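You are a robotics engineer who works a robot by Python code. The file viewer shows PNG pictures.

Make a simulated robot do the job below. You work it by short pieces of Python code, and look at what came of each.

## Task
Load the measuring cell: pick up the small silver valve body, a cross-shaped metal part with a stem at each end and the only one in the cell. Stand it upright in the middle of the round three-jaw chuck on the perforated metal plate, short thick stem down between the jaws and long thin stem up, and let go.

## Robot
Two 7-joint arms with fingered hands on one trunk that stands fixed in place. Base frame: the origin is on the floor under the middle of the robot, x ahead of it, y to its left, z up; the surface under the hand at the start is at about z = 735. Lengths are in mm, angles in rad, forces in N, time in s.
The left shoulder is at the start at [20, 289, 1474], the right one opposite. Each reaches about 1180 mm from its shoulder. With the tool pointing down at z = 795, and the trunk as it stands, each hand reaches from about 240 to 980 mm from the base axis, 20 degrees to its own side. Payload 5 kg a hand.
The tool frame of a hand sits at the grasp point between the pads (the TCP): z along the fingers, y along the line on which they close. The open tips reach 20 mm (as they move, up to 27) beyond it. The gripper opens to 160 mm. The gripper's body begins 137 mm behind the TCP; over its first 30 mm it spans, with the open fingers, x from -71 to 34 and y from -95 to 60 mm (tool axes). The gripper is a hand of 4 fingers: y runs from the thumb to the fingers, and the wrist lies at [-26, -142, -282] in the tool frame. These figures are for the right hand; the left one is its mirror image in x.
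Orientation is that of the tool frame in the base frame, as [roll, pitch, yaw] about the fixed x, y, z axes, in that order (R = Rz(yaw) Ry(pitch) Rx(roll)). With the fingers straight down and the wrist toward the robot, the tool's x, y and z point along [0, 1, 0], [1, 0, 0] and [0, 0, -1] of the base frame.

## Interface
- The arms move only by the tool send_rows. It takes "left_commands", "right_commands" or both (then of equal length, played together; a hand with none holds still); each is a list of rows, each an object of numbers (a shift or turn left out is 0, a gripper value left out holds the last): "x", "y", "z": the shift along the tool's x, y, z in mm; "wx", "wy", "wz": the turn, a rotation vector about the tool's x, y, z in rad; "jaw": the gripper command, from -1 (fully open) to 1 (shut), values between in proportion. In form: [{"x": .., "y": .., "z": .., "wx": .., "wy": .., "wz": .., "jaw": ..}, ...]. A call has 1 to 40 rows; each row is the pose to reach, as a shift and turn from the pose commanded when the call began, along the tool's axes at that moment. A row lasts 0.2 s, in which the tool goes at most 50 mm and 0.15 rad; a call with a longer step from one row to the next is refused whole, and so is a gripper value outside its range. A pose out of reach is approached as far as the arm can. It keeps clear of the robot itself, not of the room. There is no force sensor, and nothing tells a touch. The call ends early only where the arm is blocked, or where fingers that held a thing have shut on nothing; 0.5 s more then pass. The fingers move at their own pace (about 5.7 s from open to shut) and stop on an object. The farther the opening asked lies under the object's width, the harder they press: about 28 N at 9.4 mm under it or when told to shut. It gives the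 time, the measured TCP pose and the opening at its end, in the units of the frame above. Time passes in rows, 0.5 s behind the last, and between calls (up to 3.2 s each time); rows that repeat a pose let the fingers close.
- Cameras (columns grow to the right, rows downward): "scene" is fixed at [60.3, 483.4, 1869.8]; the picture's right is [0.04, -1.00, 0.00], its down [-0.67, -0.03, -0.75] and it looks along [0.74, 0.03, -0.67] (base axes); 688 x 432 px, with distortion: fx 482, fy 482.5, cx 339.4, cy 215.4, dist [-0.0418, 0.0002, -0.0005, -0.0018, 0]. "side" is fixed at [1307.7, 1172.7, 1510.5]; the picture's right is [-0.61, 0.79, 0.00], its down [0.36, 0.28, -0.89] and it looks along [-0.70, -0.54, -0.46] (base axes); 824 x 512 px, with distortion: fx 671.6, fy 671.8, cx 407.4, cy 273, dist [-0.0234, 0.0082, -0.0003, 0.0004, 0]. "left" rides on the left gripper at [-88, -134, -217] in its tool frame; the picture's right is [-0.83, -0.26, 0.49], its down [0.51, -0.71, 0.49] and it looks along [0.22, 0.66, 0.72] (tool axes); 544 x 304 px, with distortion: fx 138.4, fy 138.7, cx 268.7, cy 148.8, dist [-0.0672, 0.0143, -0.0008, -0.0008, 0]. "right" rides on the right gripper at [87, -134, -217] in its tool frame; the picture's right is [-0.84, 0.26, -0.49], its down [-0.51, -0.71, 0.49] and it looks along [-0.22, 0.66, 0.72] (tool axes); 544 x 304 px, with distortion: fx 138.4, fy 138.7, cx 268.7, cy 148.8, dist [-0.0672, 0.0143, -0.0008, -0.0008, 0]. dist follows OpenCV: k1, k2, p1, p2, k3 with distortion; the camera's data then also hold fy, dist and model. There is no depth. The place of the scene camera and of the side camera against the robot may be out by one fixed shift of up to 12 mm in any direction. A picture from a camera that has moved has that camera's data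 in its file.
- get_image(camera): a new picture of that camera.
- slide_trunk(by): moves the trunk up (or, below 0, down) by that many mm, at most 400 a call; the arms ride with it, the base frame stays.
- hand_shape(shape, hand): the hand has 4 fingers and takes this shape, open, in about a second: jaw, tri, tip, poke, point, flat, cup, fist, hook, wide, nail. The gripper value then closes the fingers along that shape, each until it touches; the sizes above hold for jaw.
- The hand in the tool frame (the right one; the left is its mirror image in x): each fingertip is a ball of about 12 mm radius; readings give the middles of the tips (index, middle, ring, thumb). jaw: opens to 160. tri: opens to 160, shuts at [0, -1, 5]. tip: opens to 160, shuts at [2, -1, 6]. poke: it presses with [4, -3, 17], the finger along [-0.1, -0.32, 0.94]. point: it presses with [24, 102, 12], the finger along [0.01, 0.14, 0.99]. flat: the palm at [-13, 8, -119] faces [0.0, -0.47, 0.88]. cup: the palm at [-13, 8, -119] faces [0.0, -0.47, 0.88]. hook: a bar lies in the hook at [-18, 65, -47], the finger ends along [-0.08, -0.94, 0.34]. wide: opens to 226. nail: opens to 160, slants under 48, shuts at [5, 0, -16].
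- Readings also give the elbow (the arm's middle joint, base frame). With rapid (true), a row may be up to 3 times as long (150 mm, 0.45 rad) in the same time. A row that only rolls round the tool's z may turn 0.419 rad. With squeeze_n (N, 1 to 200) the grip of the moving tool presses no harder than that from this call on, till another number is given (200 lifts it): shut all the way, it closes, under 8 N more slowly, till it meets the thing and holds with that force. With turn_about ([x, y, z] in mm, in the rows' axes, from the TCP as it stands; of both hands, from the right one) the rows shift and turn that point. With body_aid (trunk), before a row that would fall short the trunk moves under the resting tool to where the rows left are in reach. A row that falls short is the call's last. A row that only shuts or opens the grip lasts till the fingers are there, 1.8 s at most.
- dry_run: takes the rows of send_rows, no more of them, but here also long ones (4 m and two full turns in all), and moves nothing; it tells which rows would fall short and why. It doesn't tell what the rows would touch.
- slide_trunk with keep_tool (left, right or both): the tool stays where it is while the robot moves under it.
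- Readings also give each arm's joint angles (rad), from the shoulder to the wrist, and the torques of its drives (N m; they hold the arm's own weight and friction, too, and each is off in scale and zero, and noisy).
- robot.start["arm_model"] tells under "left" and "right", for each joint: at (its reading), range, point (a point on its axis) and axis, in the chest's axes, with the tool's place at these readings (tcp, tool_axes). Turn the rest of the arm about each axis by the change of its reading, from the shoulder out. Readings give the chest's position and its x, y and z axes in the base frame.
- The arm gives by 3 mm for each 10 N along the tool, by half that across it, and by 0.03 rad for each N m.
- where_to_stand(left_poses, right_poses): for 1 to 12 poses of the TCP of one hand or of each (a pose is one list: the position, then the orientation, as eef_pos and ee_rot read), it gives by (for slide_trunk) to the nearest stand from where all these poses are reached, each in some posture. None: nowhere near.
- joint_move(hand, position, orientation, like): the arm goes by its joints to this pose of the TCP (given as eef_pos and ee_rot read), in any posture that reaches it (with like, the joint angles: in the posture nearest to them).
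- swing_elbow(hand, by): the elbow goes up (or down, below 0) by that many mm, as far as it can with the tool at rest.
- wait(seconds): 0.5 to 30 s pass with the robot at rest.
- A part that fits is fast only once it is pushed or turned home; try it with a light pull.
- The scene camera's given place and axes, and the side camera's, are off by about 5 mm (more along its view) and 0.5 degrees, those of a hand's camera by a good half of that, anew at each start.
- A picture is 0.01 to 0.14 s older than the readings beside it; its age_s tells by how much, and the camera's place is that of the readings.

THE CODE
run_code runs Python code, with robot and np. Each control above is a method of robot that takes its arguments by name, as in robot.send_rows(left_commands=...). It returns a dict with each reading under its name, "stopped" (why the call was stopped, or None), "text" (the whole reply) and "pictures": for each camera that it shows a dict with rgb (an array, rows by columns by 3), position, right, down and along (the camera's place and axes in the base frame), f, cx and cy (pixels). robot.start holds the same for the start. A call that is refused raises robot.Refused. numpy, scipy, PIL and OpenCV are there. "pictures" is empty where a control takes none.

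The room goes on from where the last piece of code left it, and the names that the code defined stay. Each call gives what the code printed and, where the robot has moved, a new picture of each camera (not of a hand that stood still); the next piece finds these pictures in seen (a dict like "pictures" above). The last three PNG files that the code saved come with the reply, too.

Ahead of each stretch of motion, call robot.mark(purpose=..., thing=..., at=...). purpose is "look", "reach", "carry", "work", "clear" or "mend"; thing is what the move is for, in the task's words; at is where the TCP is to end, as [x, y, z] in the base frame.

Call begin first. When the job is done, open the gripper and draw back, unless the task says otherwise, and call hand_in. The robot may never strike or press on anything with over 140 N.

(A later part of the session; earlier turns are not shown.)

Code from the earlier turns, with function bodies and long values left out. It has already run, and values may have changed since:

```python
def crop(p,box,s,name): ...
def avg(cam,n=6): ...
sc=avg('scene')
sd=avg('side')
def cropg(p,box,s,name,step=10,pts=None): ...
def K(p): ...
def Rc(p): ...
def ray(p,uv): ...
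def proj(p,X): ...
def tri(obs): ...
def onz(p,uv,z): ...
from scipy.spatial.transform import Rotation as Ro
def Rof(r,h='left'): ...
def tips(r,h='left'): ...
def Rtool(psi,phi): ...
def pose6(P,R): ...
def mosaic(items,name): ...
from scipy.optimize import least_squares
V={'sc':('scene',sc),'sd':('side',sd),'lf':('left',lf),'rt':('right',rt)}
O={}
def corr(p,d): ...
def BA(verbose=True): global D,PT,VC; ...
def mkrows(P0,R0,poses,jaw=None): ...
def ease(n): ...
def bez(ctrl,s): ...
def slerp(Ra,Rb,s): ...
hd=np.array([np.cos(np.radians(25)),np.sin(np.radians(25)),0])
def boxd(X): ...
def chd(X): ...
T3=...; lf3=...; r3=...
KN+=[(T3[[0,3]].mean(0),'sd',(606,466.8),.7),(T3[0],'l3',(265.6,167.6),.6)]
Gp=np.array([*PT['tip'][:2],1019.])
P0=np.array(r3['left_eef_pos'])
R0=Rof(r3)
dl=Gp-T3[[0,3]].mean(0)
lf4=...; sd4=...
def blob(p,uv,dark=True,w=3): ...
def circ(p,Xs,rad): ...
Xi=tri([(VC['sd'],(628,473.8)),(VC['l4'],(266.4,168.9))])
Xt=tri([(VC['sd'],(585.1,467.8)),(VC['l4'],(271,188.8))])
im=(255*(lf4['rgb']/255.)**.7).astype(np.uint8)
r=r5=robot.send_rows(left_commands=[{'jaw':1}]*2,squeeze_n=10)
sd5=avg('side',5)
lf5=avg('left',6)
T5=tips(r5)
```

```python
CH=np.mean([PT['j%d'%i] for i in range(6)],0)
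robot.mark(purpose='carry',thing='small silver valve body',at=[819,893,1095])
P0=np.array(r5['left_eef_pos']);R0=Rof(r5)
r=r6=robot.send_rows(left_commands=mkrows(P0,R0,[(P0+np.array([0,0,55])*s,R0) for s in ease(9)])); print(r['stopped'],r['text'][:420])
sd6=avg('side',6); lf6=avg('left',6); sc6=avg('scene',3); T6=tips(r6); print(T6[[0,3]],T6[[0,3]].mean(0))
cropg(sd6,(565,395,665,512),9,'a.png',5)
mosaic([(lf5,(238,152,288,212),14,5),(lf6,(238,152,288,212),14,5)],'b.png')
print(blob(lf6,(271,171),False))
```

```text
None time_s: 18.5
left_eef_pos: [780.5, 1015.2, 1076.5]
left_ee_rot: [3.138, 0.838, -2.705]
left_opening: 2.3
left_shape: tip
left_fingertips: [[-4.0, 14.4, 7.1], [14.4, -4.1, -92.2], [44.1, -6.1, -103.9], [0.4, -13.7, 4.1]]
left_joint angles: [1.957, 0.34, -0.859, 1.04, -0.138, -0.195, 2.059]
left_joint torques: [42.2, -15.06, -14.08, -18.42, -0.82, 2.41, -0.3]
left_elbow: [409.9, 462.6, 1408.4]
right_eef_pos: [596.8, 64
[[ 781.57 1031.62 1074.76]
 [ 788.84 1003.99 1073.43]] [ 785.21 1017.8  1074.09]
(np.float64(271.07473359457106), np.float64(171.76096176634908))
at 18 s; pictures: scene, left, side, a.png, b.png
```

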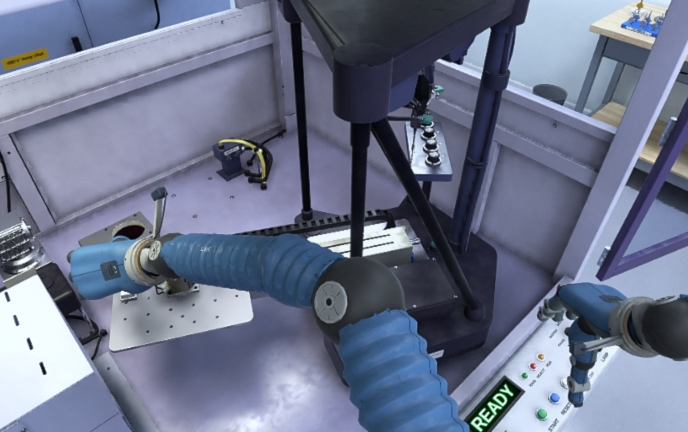

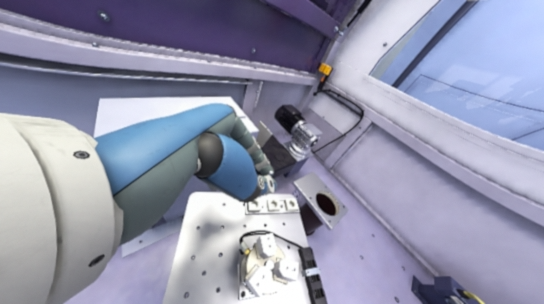

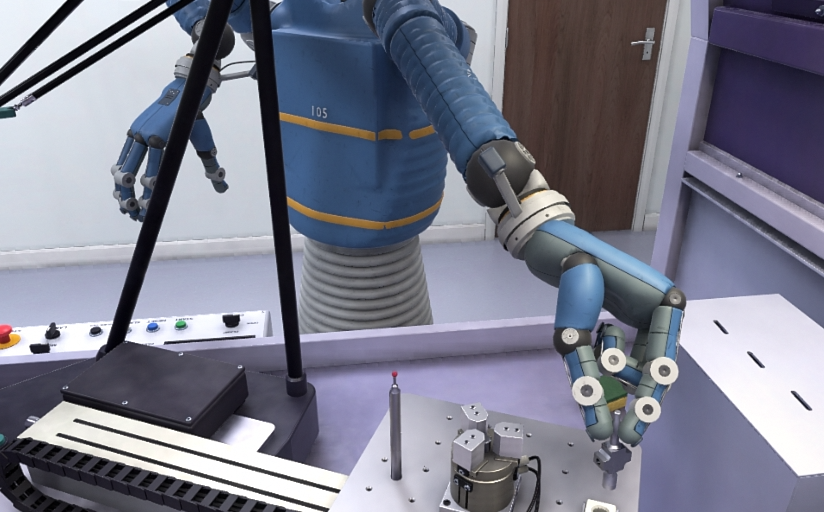

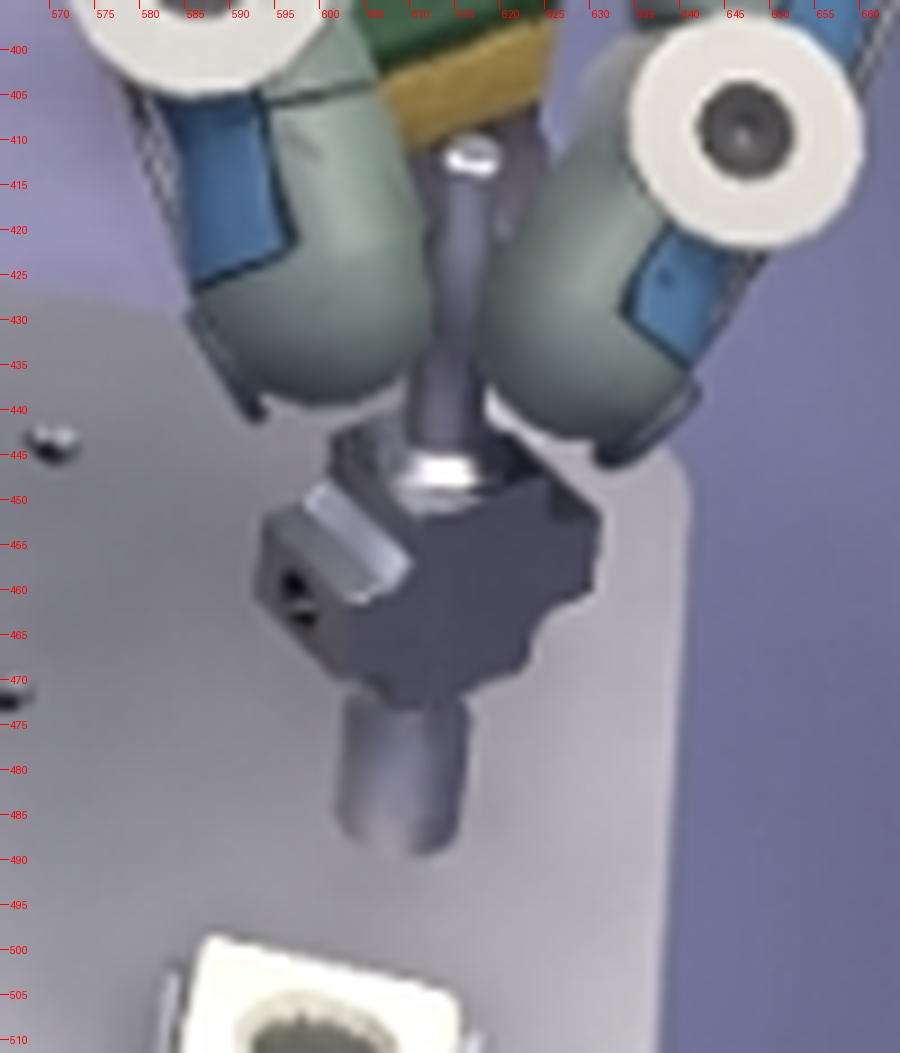

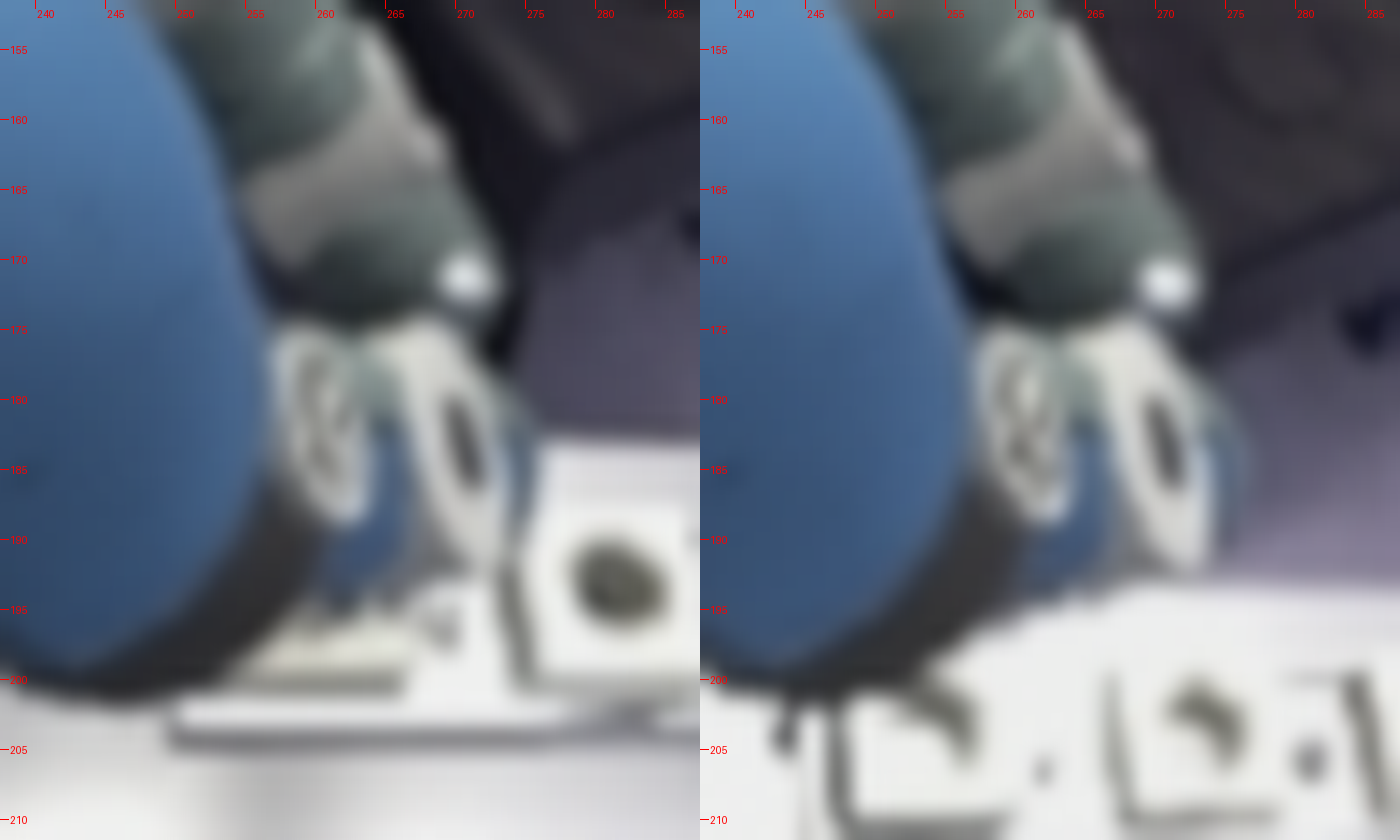

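```python
def addview(v,p):
    V[v]=('left',p); pc=corr(p,D['left']); out=[]
    for n in ['j0','j1','j3','j4','j5','h0','h1','h2','h3','h6','h7','h8','h9','h10','h13','h14','h15','h16','h12']:
        uv=proj(pc,PT[n])[0]
        if 5<uv[1]<298:
            try: b=blob(p,uv,w=3 if n[0]=='j' else 4)
            except Exception: continue
            if np.linalg.norm(b-uv)<2: O[n][v]=b; out.append((n,(np.array(b)-uv).round(1)))
    print(out)
addview('l6',lf6); BA(False)
SD=VC['sd']; CH=np.mean([PT['j%d'%i] for i in range(6)],0); print(CH,PT['tip'])
tp,e=tri([(SD,(617,411.7)),(VC['l6'],(271.07,171.76))]);print('tip now',tp,e)
for L in range(0,110,5): print(L,proj(SD,tp-[0,0,L]))
# corners at rest -> where a pure shift would put them
for uv,dz,now in [((585.7,492),49,(594,451.7)),((584,500),61,(592.6,460.2)),((595,502.3),49,(603.5,461.7)),((621.3,492.3),49,(631.3,451.8)),((619.5,501),61,(630.2,460.3)),((593.3,483.6),42,(601.2,443))]:
    Xr=onz(SD,uv,PT['tip'][2]-dz); print(Xr-PT['tip'],np.array(now)-proj(SD,Xr-PT['tip']+tp)[0])
def ring(c,rad,n=24): t=np.linspace(0,6.283,n,endpoint=False); return np.array(c)+rad*np.c_[np.cos(t),np.sin(t),0*t]
mosaic([(sd6,(465,408,510,462),16,5),(sd6,(465,408,510,462),16,5,proj(SD,np.vstack([ring(CH,10),ring(CH-[0,0,17],7),CH])))],'a.png')
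mosaic([(lf6,(235,220,310,304),9,5,proj(VC['l6'],np.vstack([ring(CH,10),ring(CH-[0,0,17],7),CH]))),(lf4,(245,220,325,304),9,5,proj(VC['l4'],np.vstack([ring(CH,10),ring(CH-[0,0,17],7),CH])))],'b.png')
print('nest top',[ (z,onz(SD,(587.3,498.3),z).round(1),onz(SD,(615.5,505),z).round(1)) for z in (960,965,970)])
```

```text
[('j0', array([-0.3,  0.1])), ('j1', array([-0.6, -0. ])), ('j3', array([-1. ,  0.2])), ('j4', array([-0.7,  0.2])), ('j5', array([-0.9,  0.5])), ('h6', array([-0.6,  1.2])), ('h7', array([-0.3,  0.1])), ('h8', array([ 0.1, -0.4])), ('h9', array([-0.4, -0.3])), ('h10', array([-0.7,  0.6])), ('h13', array([-0.2, -0.3])), ('h14', array([-0.5,  0.1])), ('h15', array([-0.3,  0.2])), ('h16', array([-0.3, -0.2])), ('h12', array([-0.4, -0.1]))]
[ 822.74  896.03 1043.86] [ 783.05 1017.28 1039.7 ]
tip now [ 783.01 1016.88 1094.76] [0.1, 0.1]
0 [[617.13 411.64]]
5 [[616.4  415.77]]
10 [[615.69 419.86]]
15 [[614.97 423.92]]
20 [[614.26 427.95]]
25 [[613.56 431.95]]
30 [[612.86 435.93]]
35 [[612.17 439.87]]
40 [[611.48 443.79]]
45 [[610.79 447.68]]
50 [[610.11 451.54]]
55 [[609.44 455.38]]
60 [[608.77 459.19]]
65 [[608.1  462.97]]
70 [[607.44 466.72]]
75 [[606.78 470.45]]
80 [[606.12 474.15]]
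85 [[605.47 477.83]]
90 [[604.83 481.48]]
95 [[604.19 485.11]]
100 [[603.55 488.71]]
105 [[602.92 492.29]]
[ 11.12 -14.49 -49.  ] [2.12 0.74]
[ 10.69 -15.05 -61.  ] [2.53 0.55]
[ 18.56  -1.09 -49.  ] [1.83 0.81]
[-10.37  15.03 -49.  ] [2.45 0.57]
[-10.02  15.02 -61.  ] [ 3.27 -0.3 ]
[  2.53 -10.85 -42.  ] [1.44 0.72]
nest top [(960, array([771.2, 998.2, 960. ]), array([ 762.1, 1026.3,  960. ])), (965, array([776.1, 999.7, 965. ]), array([ 767.1, 1027.5,  965. ])), (970, array([ 781. , 1001.3,  970. ]), array([ 772.1, 1028.8,  970. ]))]
at 18 s; pictures: a.png, b.png
```

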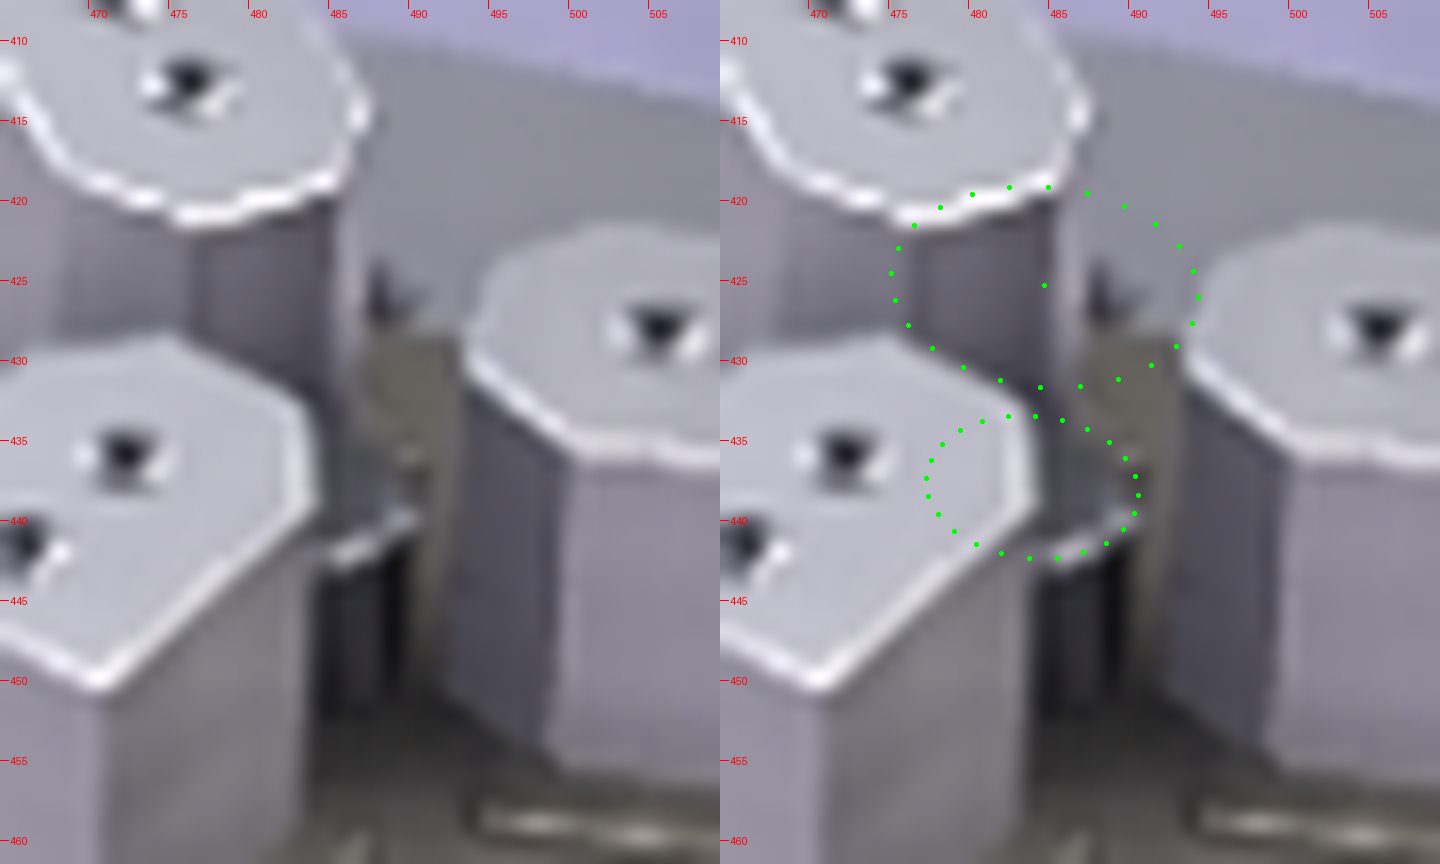

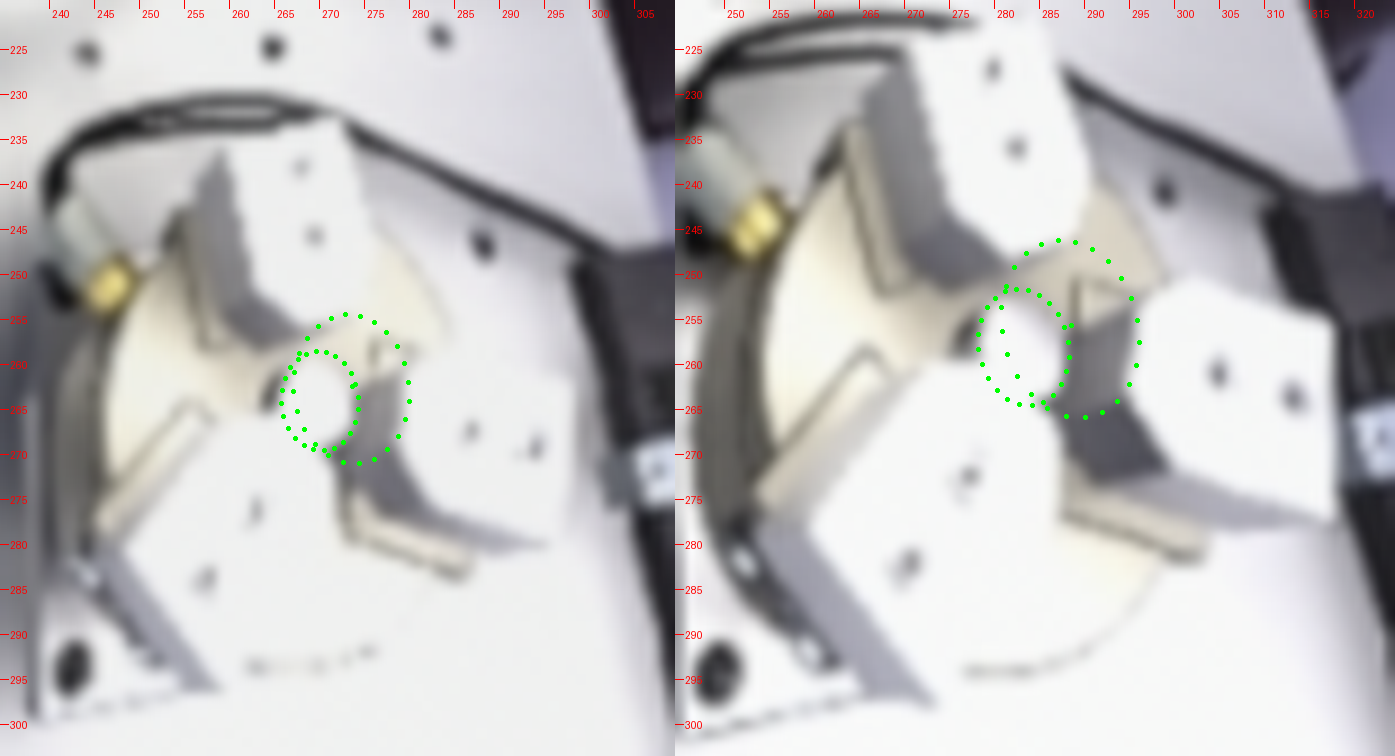

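```python
P0=np.array(r6['left_eef_pos']);R0=Rof(r6)
a=np.array([-.29*.046,.956*.046,-1]);a/=np.linalg.norm(a)
tip_t=R0.T@(tp-P0); ax_t=R0.T@a; bot_t=tip_t+94*ax_t
RP=Ro.from_rotvec(np.cross(a,[0,0,-1])).as_matrix()@R0
CC=CH+[.6,.25,0]
H=CC+[0,0,9]-RP@bot_t; print(H)
robot.mark(purpose='carry',thing='small silver valve body',at=(H-[0,0,26]).tolist())
path=[(bez([P0,P0+[0,0,60],H+[-5,15,35],H],s),slerp(R0,RP,s)) for s in ease(16)]
print(np.array([P+R@bot_t for P,R in path]))
rows=mkrows(P0,R0,path)
dr=robot.dry_run(left_commands=rows)['text'];print(dr)
cl=np.array([chd((P+R@bot_t)[None]).min() for P,R in path]);print(cl)
if dr.startswith('every') and cl[:-4].min()>14:
    r=r7=robot.send_rows(left_commands=rows); print(r['stopped'],r['text'][:420])
    sd7=avg('side',6); lf7=avg('left',6); sc7=avg('scene',4)
    cropg(sd7,(440,325,540,460),8,'a.png',5,proj(SD,[CC+[0,0,z] for z in (-17,0,9,30,60,103)]))
    cropg(lf7,(215,150,305,240),10,'b.png',5)
```

```text
[ 821.07  893.79 1128.66]
[[ 781.78 1020.93 1002.86]
 [ 781.99 1020.29 1008.4 ]
 [ 782.7  1018.14 1016.58]
 [ 784.27 1013.45 1026.43]
 [ 786.9  1005.53 1036.89]
 [ 790.66  994.26 1046.95]
 [ 795.37  980.16 1055.71]
 [ 800.67  964.27 1062.46]
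 [ 806.1   947.99 1066.73]
 [ 811.18  932.75 1068.37]
 [ 815.51  919.77 1067.57]
 [ 818.85  909.77 1064.84]
 [ 821.13  902.92 1060.99]
 [ 822.48  898.84 1057.03]
 [ 823.14  896.85 1054.01]
 [ 823.34  896.28 1052.86]]
every row is in reach
left fingertips at the last pose, as now bent (base frame): [[820.0, 911.0, 1127.0], [748.0, 860.0, 1181.0], [723.0, 846.0, 1167.0], [828.0, 884.0, 1127.0]]
[87.61 86.93 84.66 79.72 71.38 59.5  45.47 31.88 22.45 21.37 20.57 17.84
 13.99 10.03  7.01  5.86]
None time_s: 22.0
left_eef_pos: [818.9, 895.3, 1130.7]
left_ee_rot: [-3.075, 0.835, -2.656]
left_opening: 2.3
left_shape: tip
left_fingertips: [[-4.0, 14.4, 7.1], [14.4, -4.1, -92.2], [44.1, -6.1, -103.9], [-0.8, -13.5, 5.3]]
left_joint angles: [2.065, 0.119, -0.862, 1.213, -0.077, -0.271, 2.08]
left_joint torques: [44.67, -15.1, -16.51, -17.91, -0.98, 2.31, -0.17]
left_elbow: [417.6, 368.7, 1458.1]
right_eef_pos: [596.3,
at 22 s; pictures: scene, left, side, a.png, b.png
```

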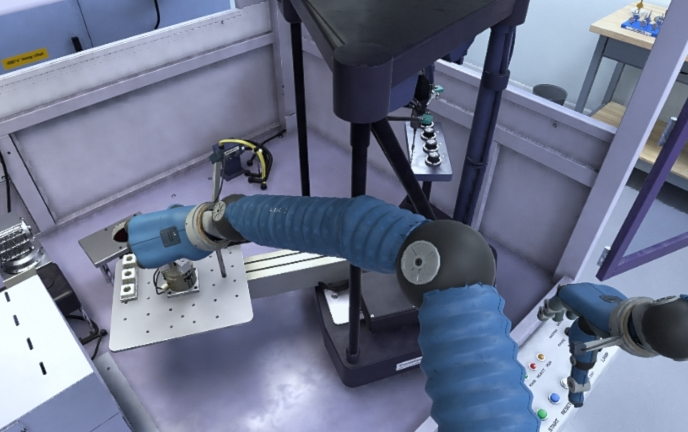

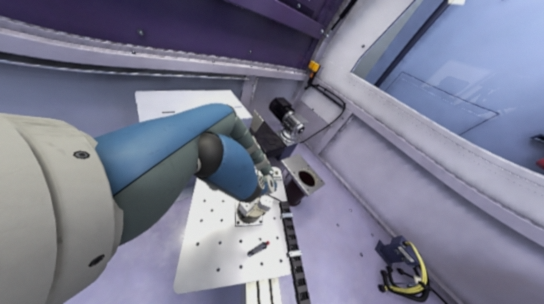

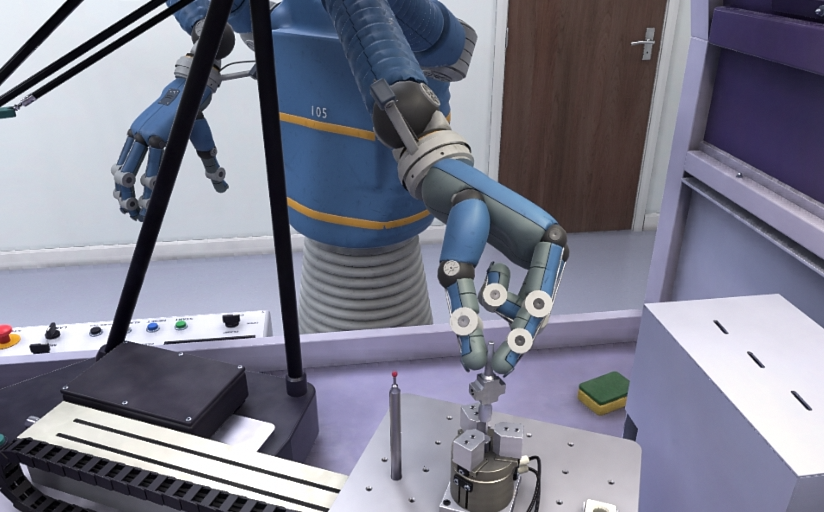

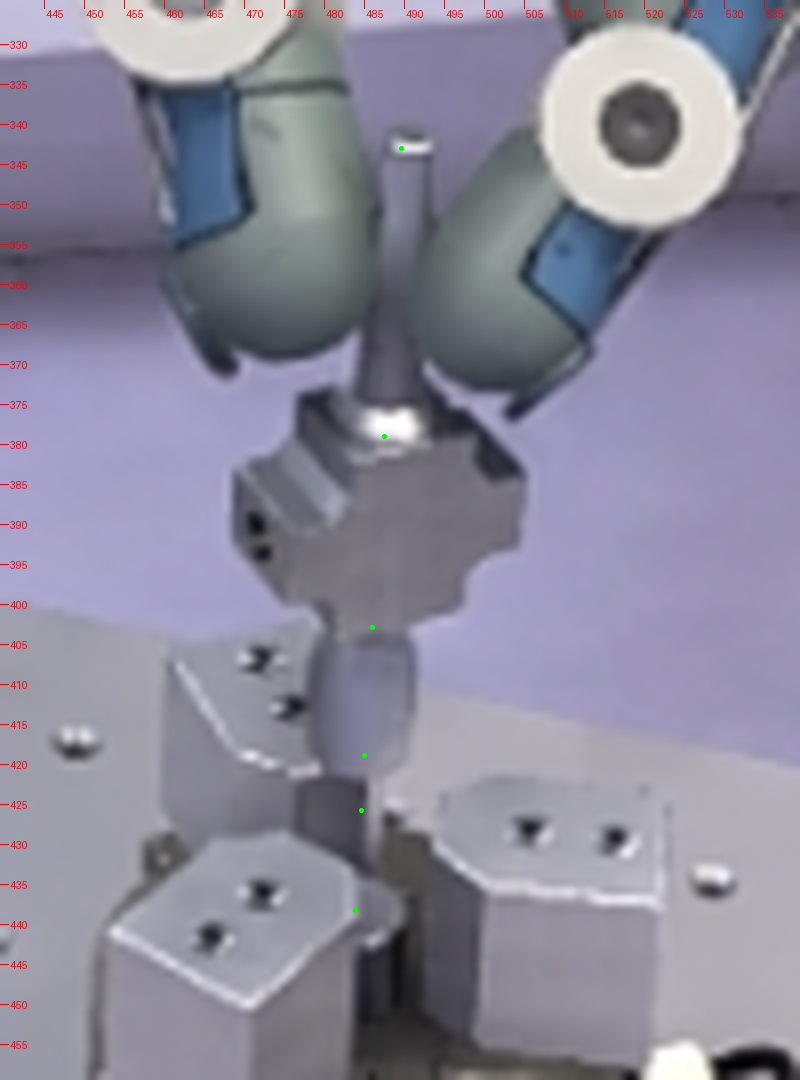

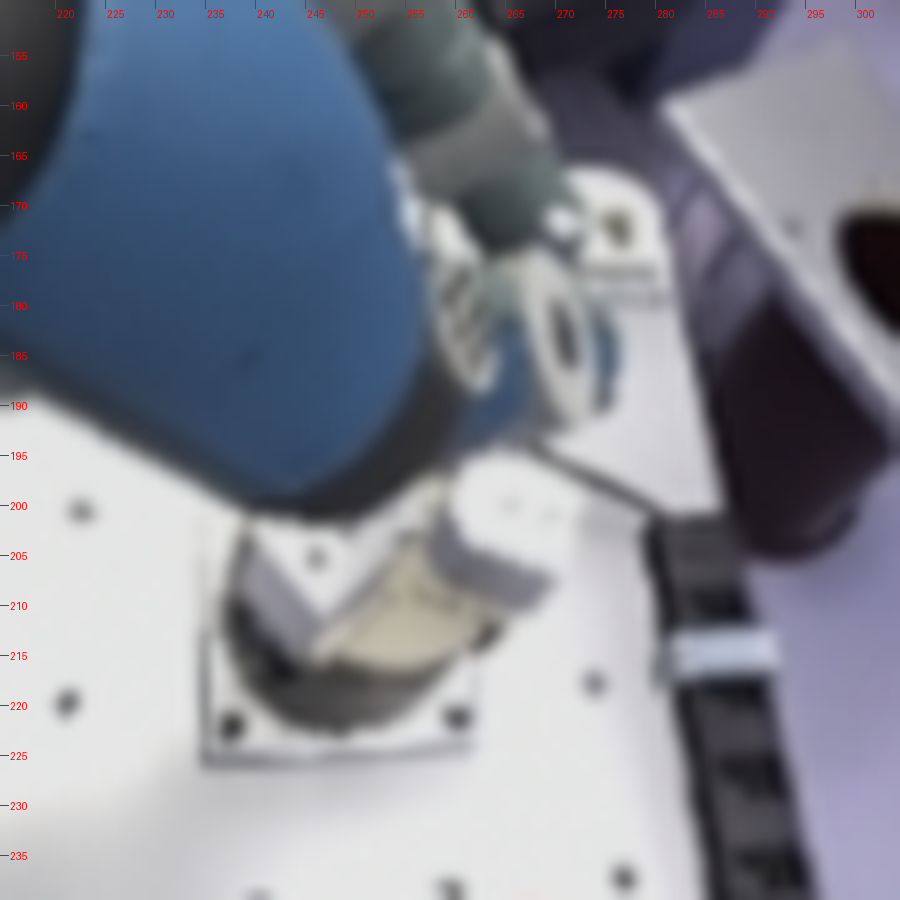

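```python
addview('l7',lf7); BA(False); SD=VC['sd'];SC=VC['sc']
CH=np.mean([PT['j%d'%i] for i in range(6)],0);CC=CH+[.6,.25,0]
b=blob(lf7,(271,171.7),False,2);print(b)
tp7,e=tri([(SD,(490.8,342.3)),(VC['l7'],(271.07,171.76))]);print('tip',tp7-CC,e)
P7=np.array(r7['left_eef_pos']);R7=Rof(r7)
print('by readings',P7+R7@tip_t-CC,P7+R7@bot_t-CC)
o,d=ray(SD,(484.3,417.2)); print('bottom',onz(SD,(484.3,417.2),tp7[2]-94)-CC)
bt=onz(SD,(484.3,417.2),tp7[2]-94)
sc7=avg('scene',10)
mosaic([(sc,(155,235,195,275),13,5),(sc7,(155,235,195,275),13,5),(sc7,(155,235,195,275),13,5,proj(SC,ring(bt,7)))],'a.png')
# rigid fit of the part's corners
M=[];U=[]
for uv,dz,now in [((585.7,492),49,(468.7,383)),((584,500),61,(468.4,391.5)),((621.3,492.3),49,(505.3,383.7)),((619.5,501),61,(504.7,392.8)),((593.3,483.6),42,(476.7,374.2))]:
    Xr=onz(SD,uv,PT['tip'][2]-dz)-PT['tip']; print(Xr,np.array(now)-proj(SD,Xr+tp7)[0])
mosaic([(sd7,(465,395,505,445),16,5),(sd7,(465,395,505,445),16,5,proj(SD,ring(bt,7)))],'b.png')
```

```text
[('j5', array([0.3, 0.3])), ('h0', array([ 0.4, -0.2])), ('h1', array([ 0.1, -0.1])), ('h2', array([ 0.1, -0.3])), ('h3', array([ 0.5, -0.9])), ('h6', array([ 0.1, -0. ])), ('h9', array([-0.5,  0.4])), ('h10', array([-0.,  0.])), ('h13', array([-0.1,  0. ])), ('h14', array([-0.2,  0.1])), ('h12', array([ 0.1, -0. ]))]
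(np.float64(270.48158968328056), np.float64(171.6591634831235))
tip [ -0.42   0.73 103.82] [0.2, 0.2]
by readings [ -2.22   1.49 105.19] [-1.75  1.54 11.19]
bottom [-1.09 -1.67  9.82]
[ 11.11 -14.49 -49.  ] [-1.3  -0.37]
[ 10.67 -15.05 -61.  ] [-0.92 -1.04]
[-10.42  15.02 -49.  ] [-1.02  0.04]
[-10.08  15.   -61.  ] [-0.7  -0.61]
[  2.52 -10.86 -42.  ] [-1.2  -0.73]
at 22 s; pictures: a.png, b.png
```

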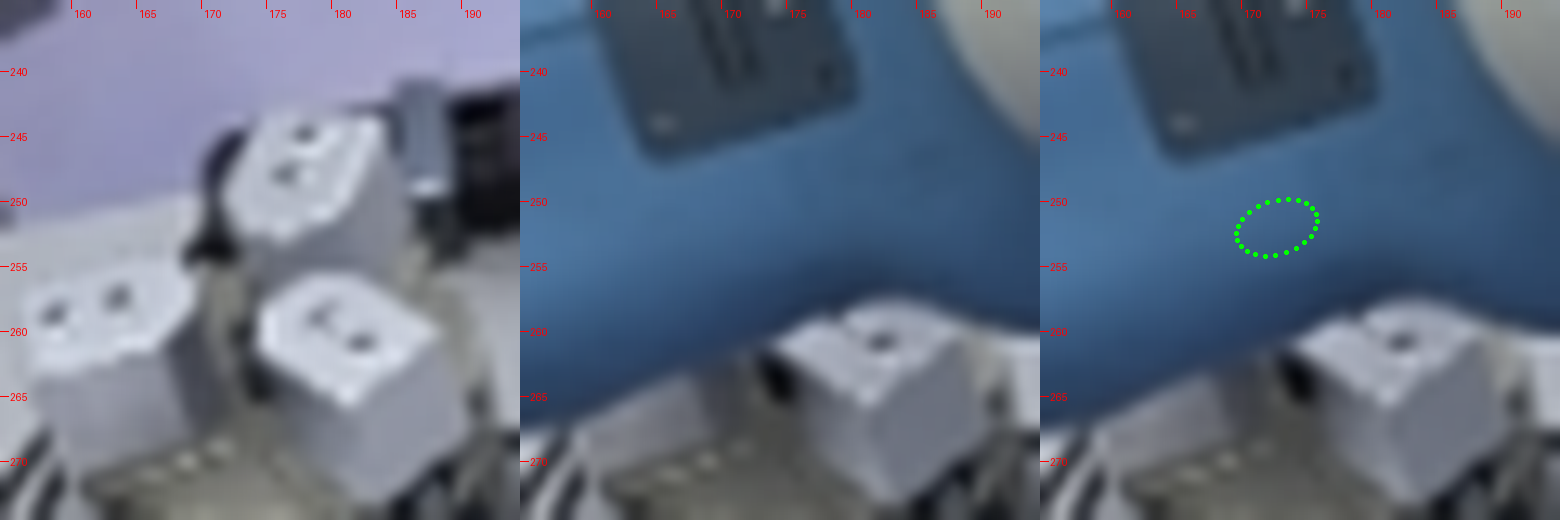

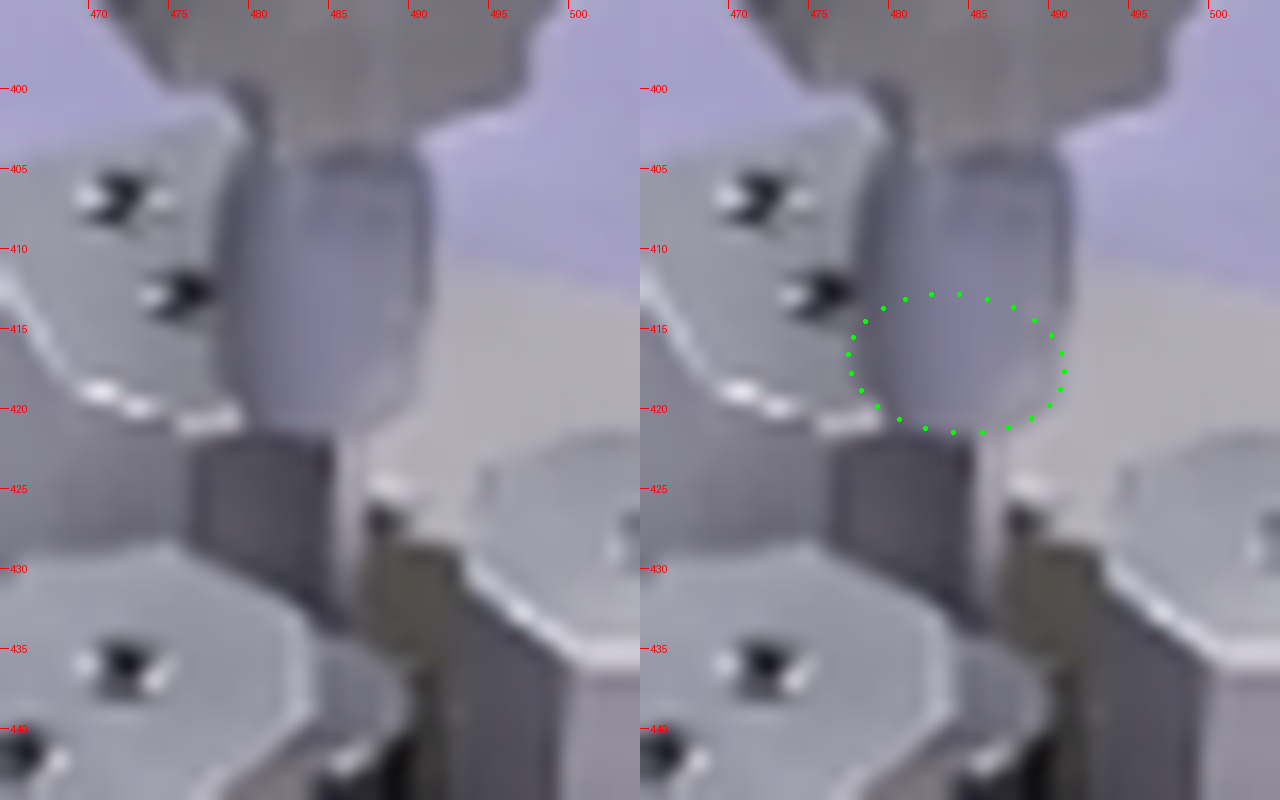

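```python
bt7=CC+[-.9,-1.4,10]; a=bt7-tp7; a/=np.linalg.norm(a)
bot_t=R7.T@(bt7-P7); tip_t=R7.T@(tp7-P7)
RP=Ro.from_rotvec(.8*np.cross(a,[0,0,-1])).as_matrix()@R7
path=[]
for s in ease(9):
    k=min(1,s/.3); R=slerp(R7,RP,k); bb=np.r_[bt7[:2]*(1-k)+CC[:2]*k,bt7[2]-22*s]; path.append((bb-R@bot_t,R))
r=r8=robot.send_rows(left_commands=mkrows(P7,R7,path)); print(r['stopped'],r['text'][:420],path[-1][0])
sd8=avg('side',6); lf8=avg('left',6)
cropg(sd8,(440,335,540,460),8,'a.png',5,proj(SD,[CC+[0,0,z] for z in (-17,-12,0,30,60,82)]))
mosaic([(sd7,(465,405,505,455),16,5),(sd8,(465,405,505,455),16,5)],'b.png')
cropg(lf8,(215,150,305,240),10,'c.png',5)
```

```text
stopped in row 9 (left hand): the held thing left the tool; the commanded pose is now the measured one time_s: 24.7
left_eef_pos: [819.6, 895.5, 1107.2]
left_ee_rot: [-3.094, 0.839, -2.674]
left_opening: 0.0
left_shape: tip
left_fingertips: [[-4.1, 11.8, 7.1], [15.3, -6.1, -74.5], [45.4, -11.3, -88.2], [-1.2, -11.0, 3.7]]
left_joint angles: [2.016, 0.108, -0.88, 1.222, -0.063, -0.23, 2.107]
left_joint torques: [45.55, -13.42, -16.84, -16.37, -0.85, 2.16, -0.15]
left_elbow: [425.1, 363.2, 1445.0]
right_eef_pos: [596.6, [ 819.49  895.31 1108.68]
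at 25 s; pictures: scene, left, side, a.png, b.png, c.png
```

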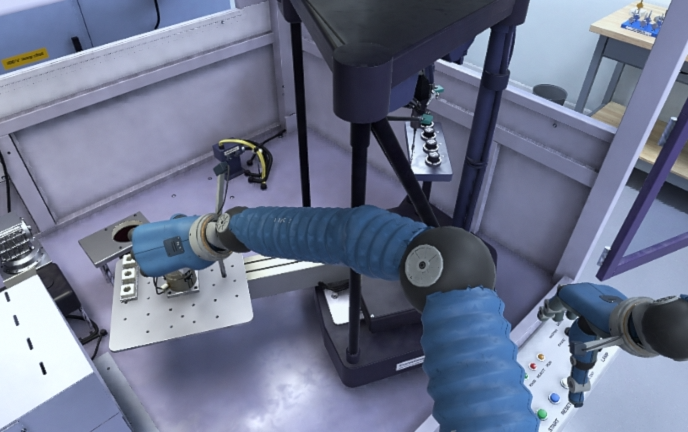

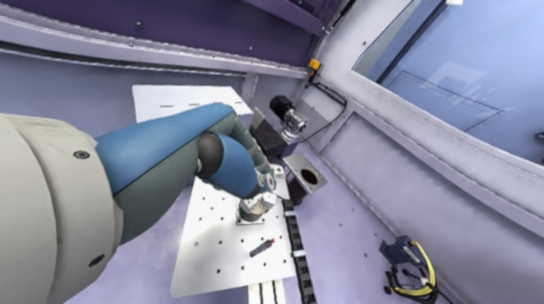

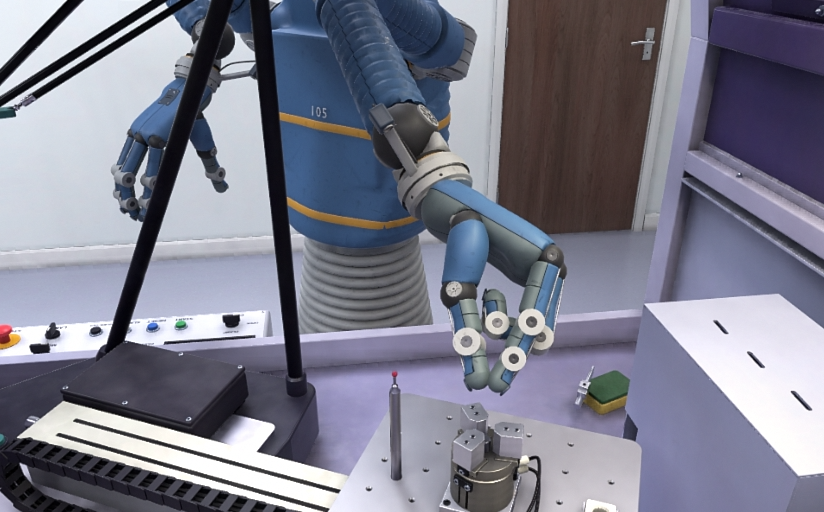

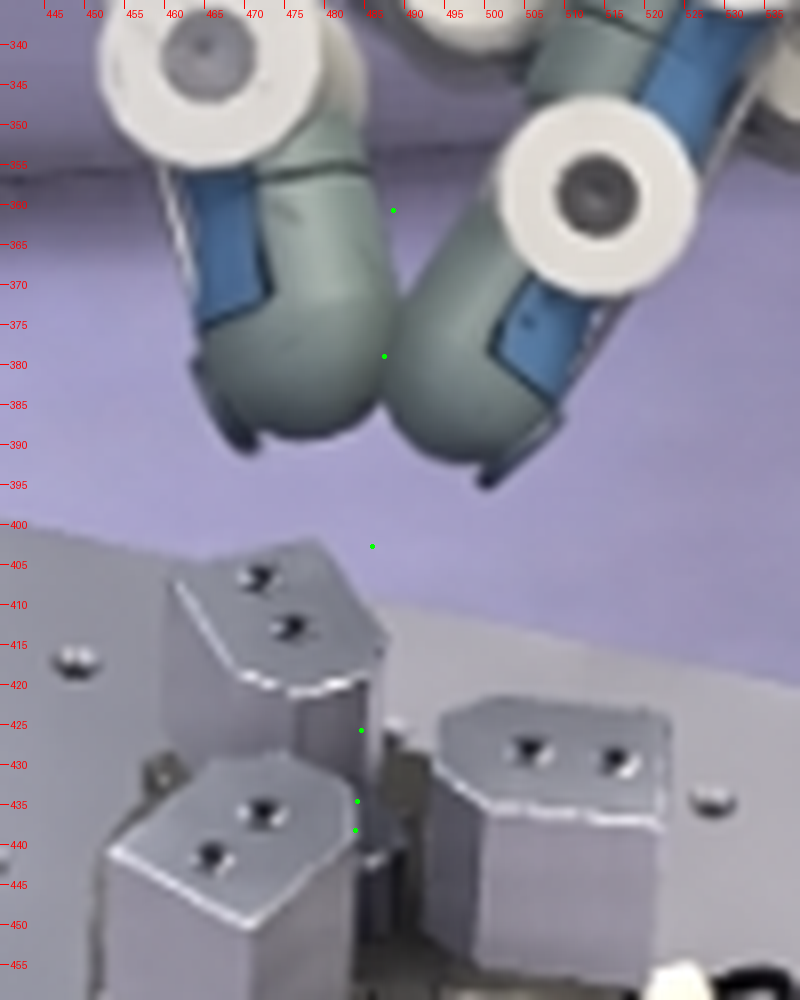

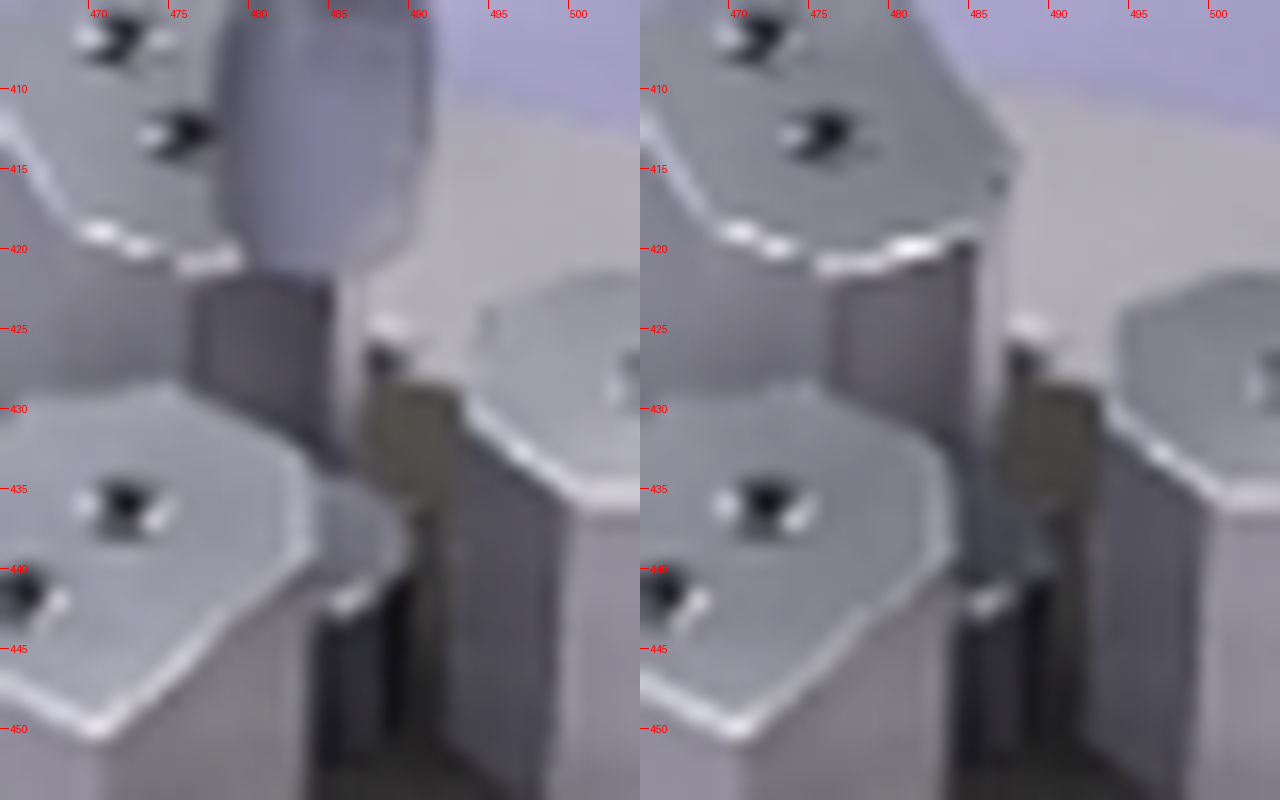

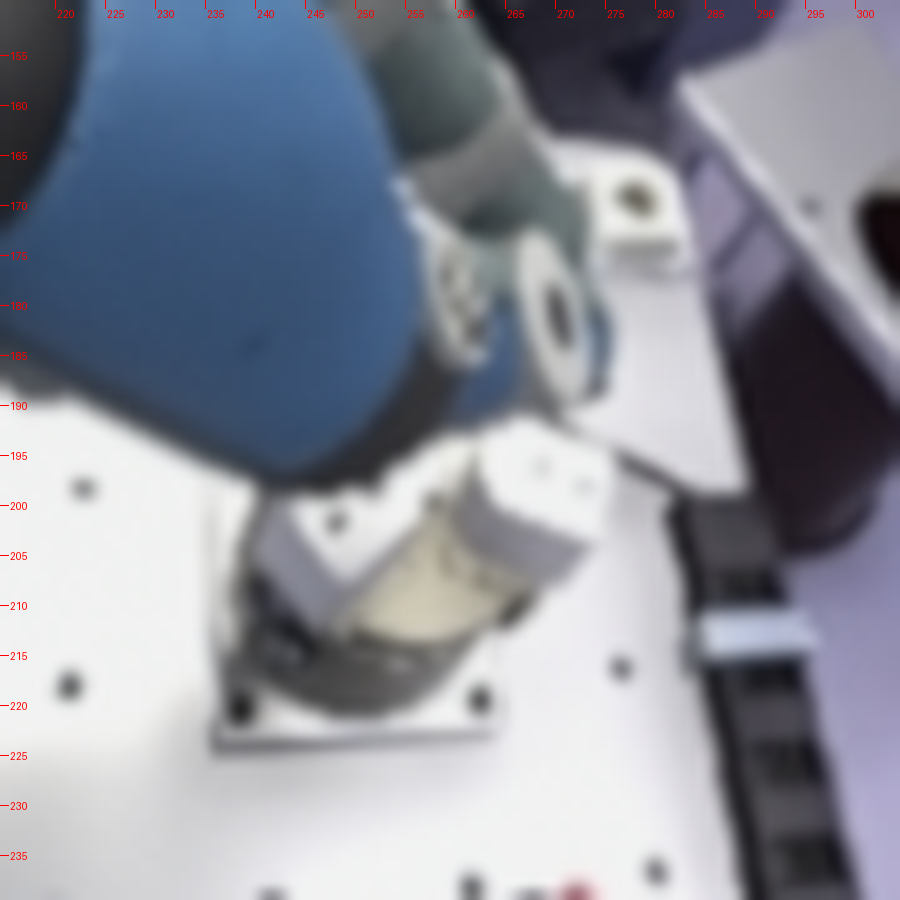

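```python
sd9=avg('side',8); sc9=avg('scene',8); lf9=avg('left',8); rt9=avg('right',8)
mosaic([(r8['pictures']['side'],(560,355,640,425),9,5),(sd9,(560,355,640,425),9,5)],'a.png')
Xp=onz(SD,(583,388),742);print(Xp,proj(SC,Xp),proj(corr(lf9,D['left']),Xp),proj(corr(rt9,D['right']),Xp))
cropg(lf9,(0,0,544,304),3,'b.png',20,proj(corr(lf9,D['left']),Xp))
mosaic([(sd,(560,355,640,425),9,5),(rt9,(0,100,150,304),4,20)],'c.png')
```

```text
Traceback (most recent call last):
  File "code23", line 3, in <module>
    mosaic([(r8['pictures']['side'],(560,355,640,425),9,5),(sd9,(560,355,640,425),9,5)],'a.png')
             ~~~~~~~~~~~~~~^^^^^^^^
KeyError: 'side'
at 26 s; pictures: none, as the robot has not moved
```

```python
mosaic([(sd8,(560,355,640,425),9,5),(sd9,(560,355,640,425),9,5)],'a.png')
Xp=onz(SD,(583,388),742);print(Xp,proj(SC,Xp),proj(corr(lf9,D['left']),Xp),proj(corr(rt9,D['right']),Xp))
cropg(lf9,(0,0,544,304),3,'b.png',20,proj(corr(lf9,D['left']),Xp))
mosaic([(sd9,(0,0,824,512),1,50),(sc9,(0,0,688,432),1,50),(rt9,(0,0,544,304),1,50)],'c.png')
```

```text
[306.82 810.04 742.  ] [[177.03 548.64]] [[ 70.8  208.54]] [[-20832.54    896.09]]
at 26 s; pictures: a.png, b.png
```

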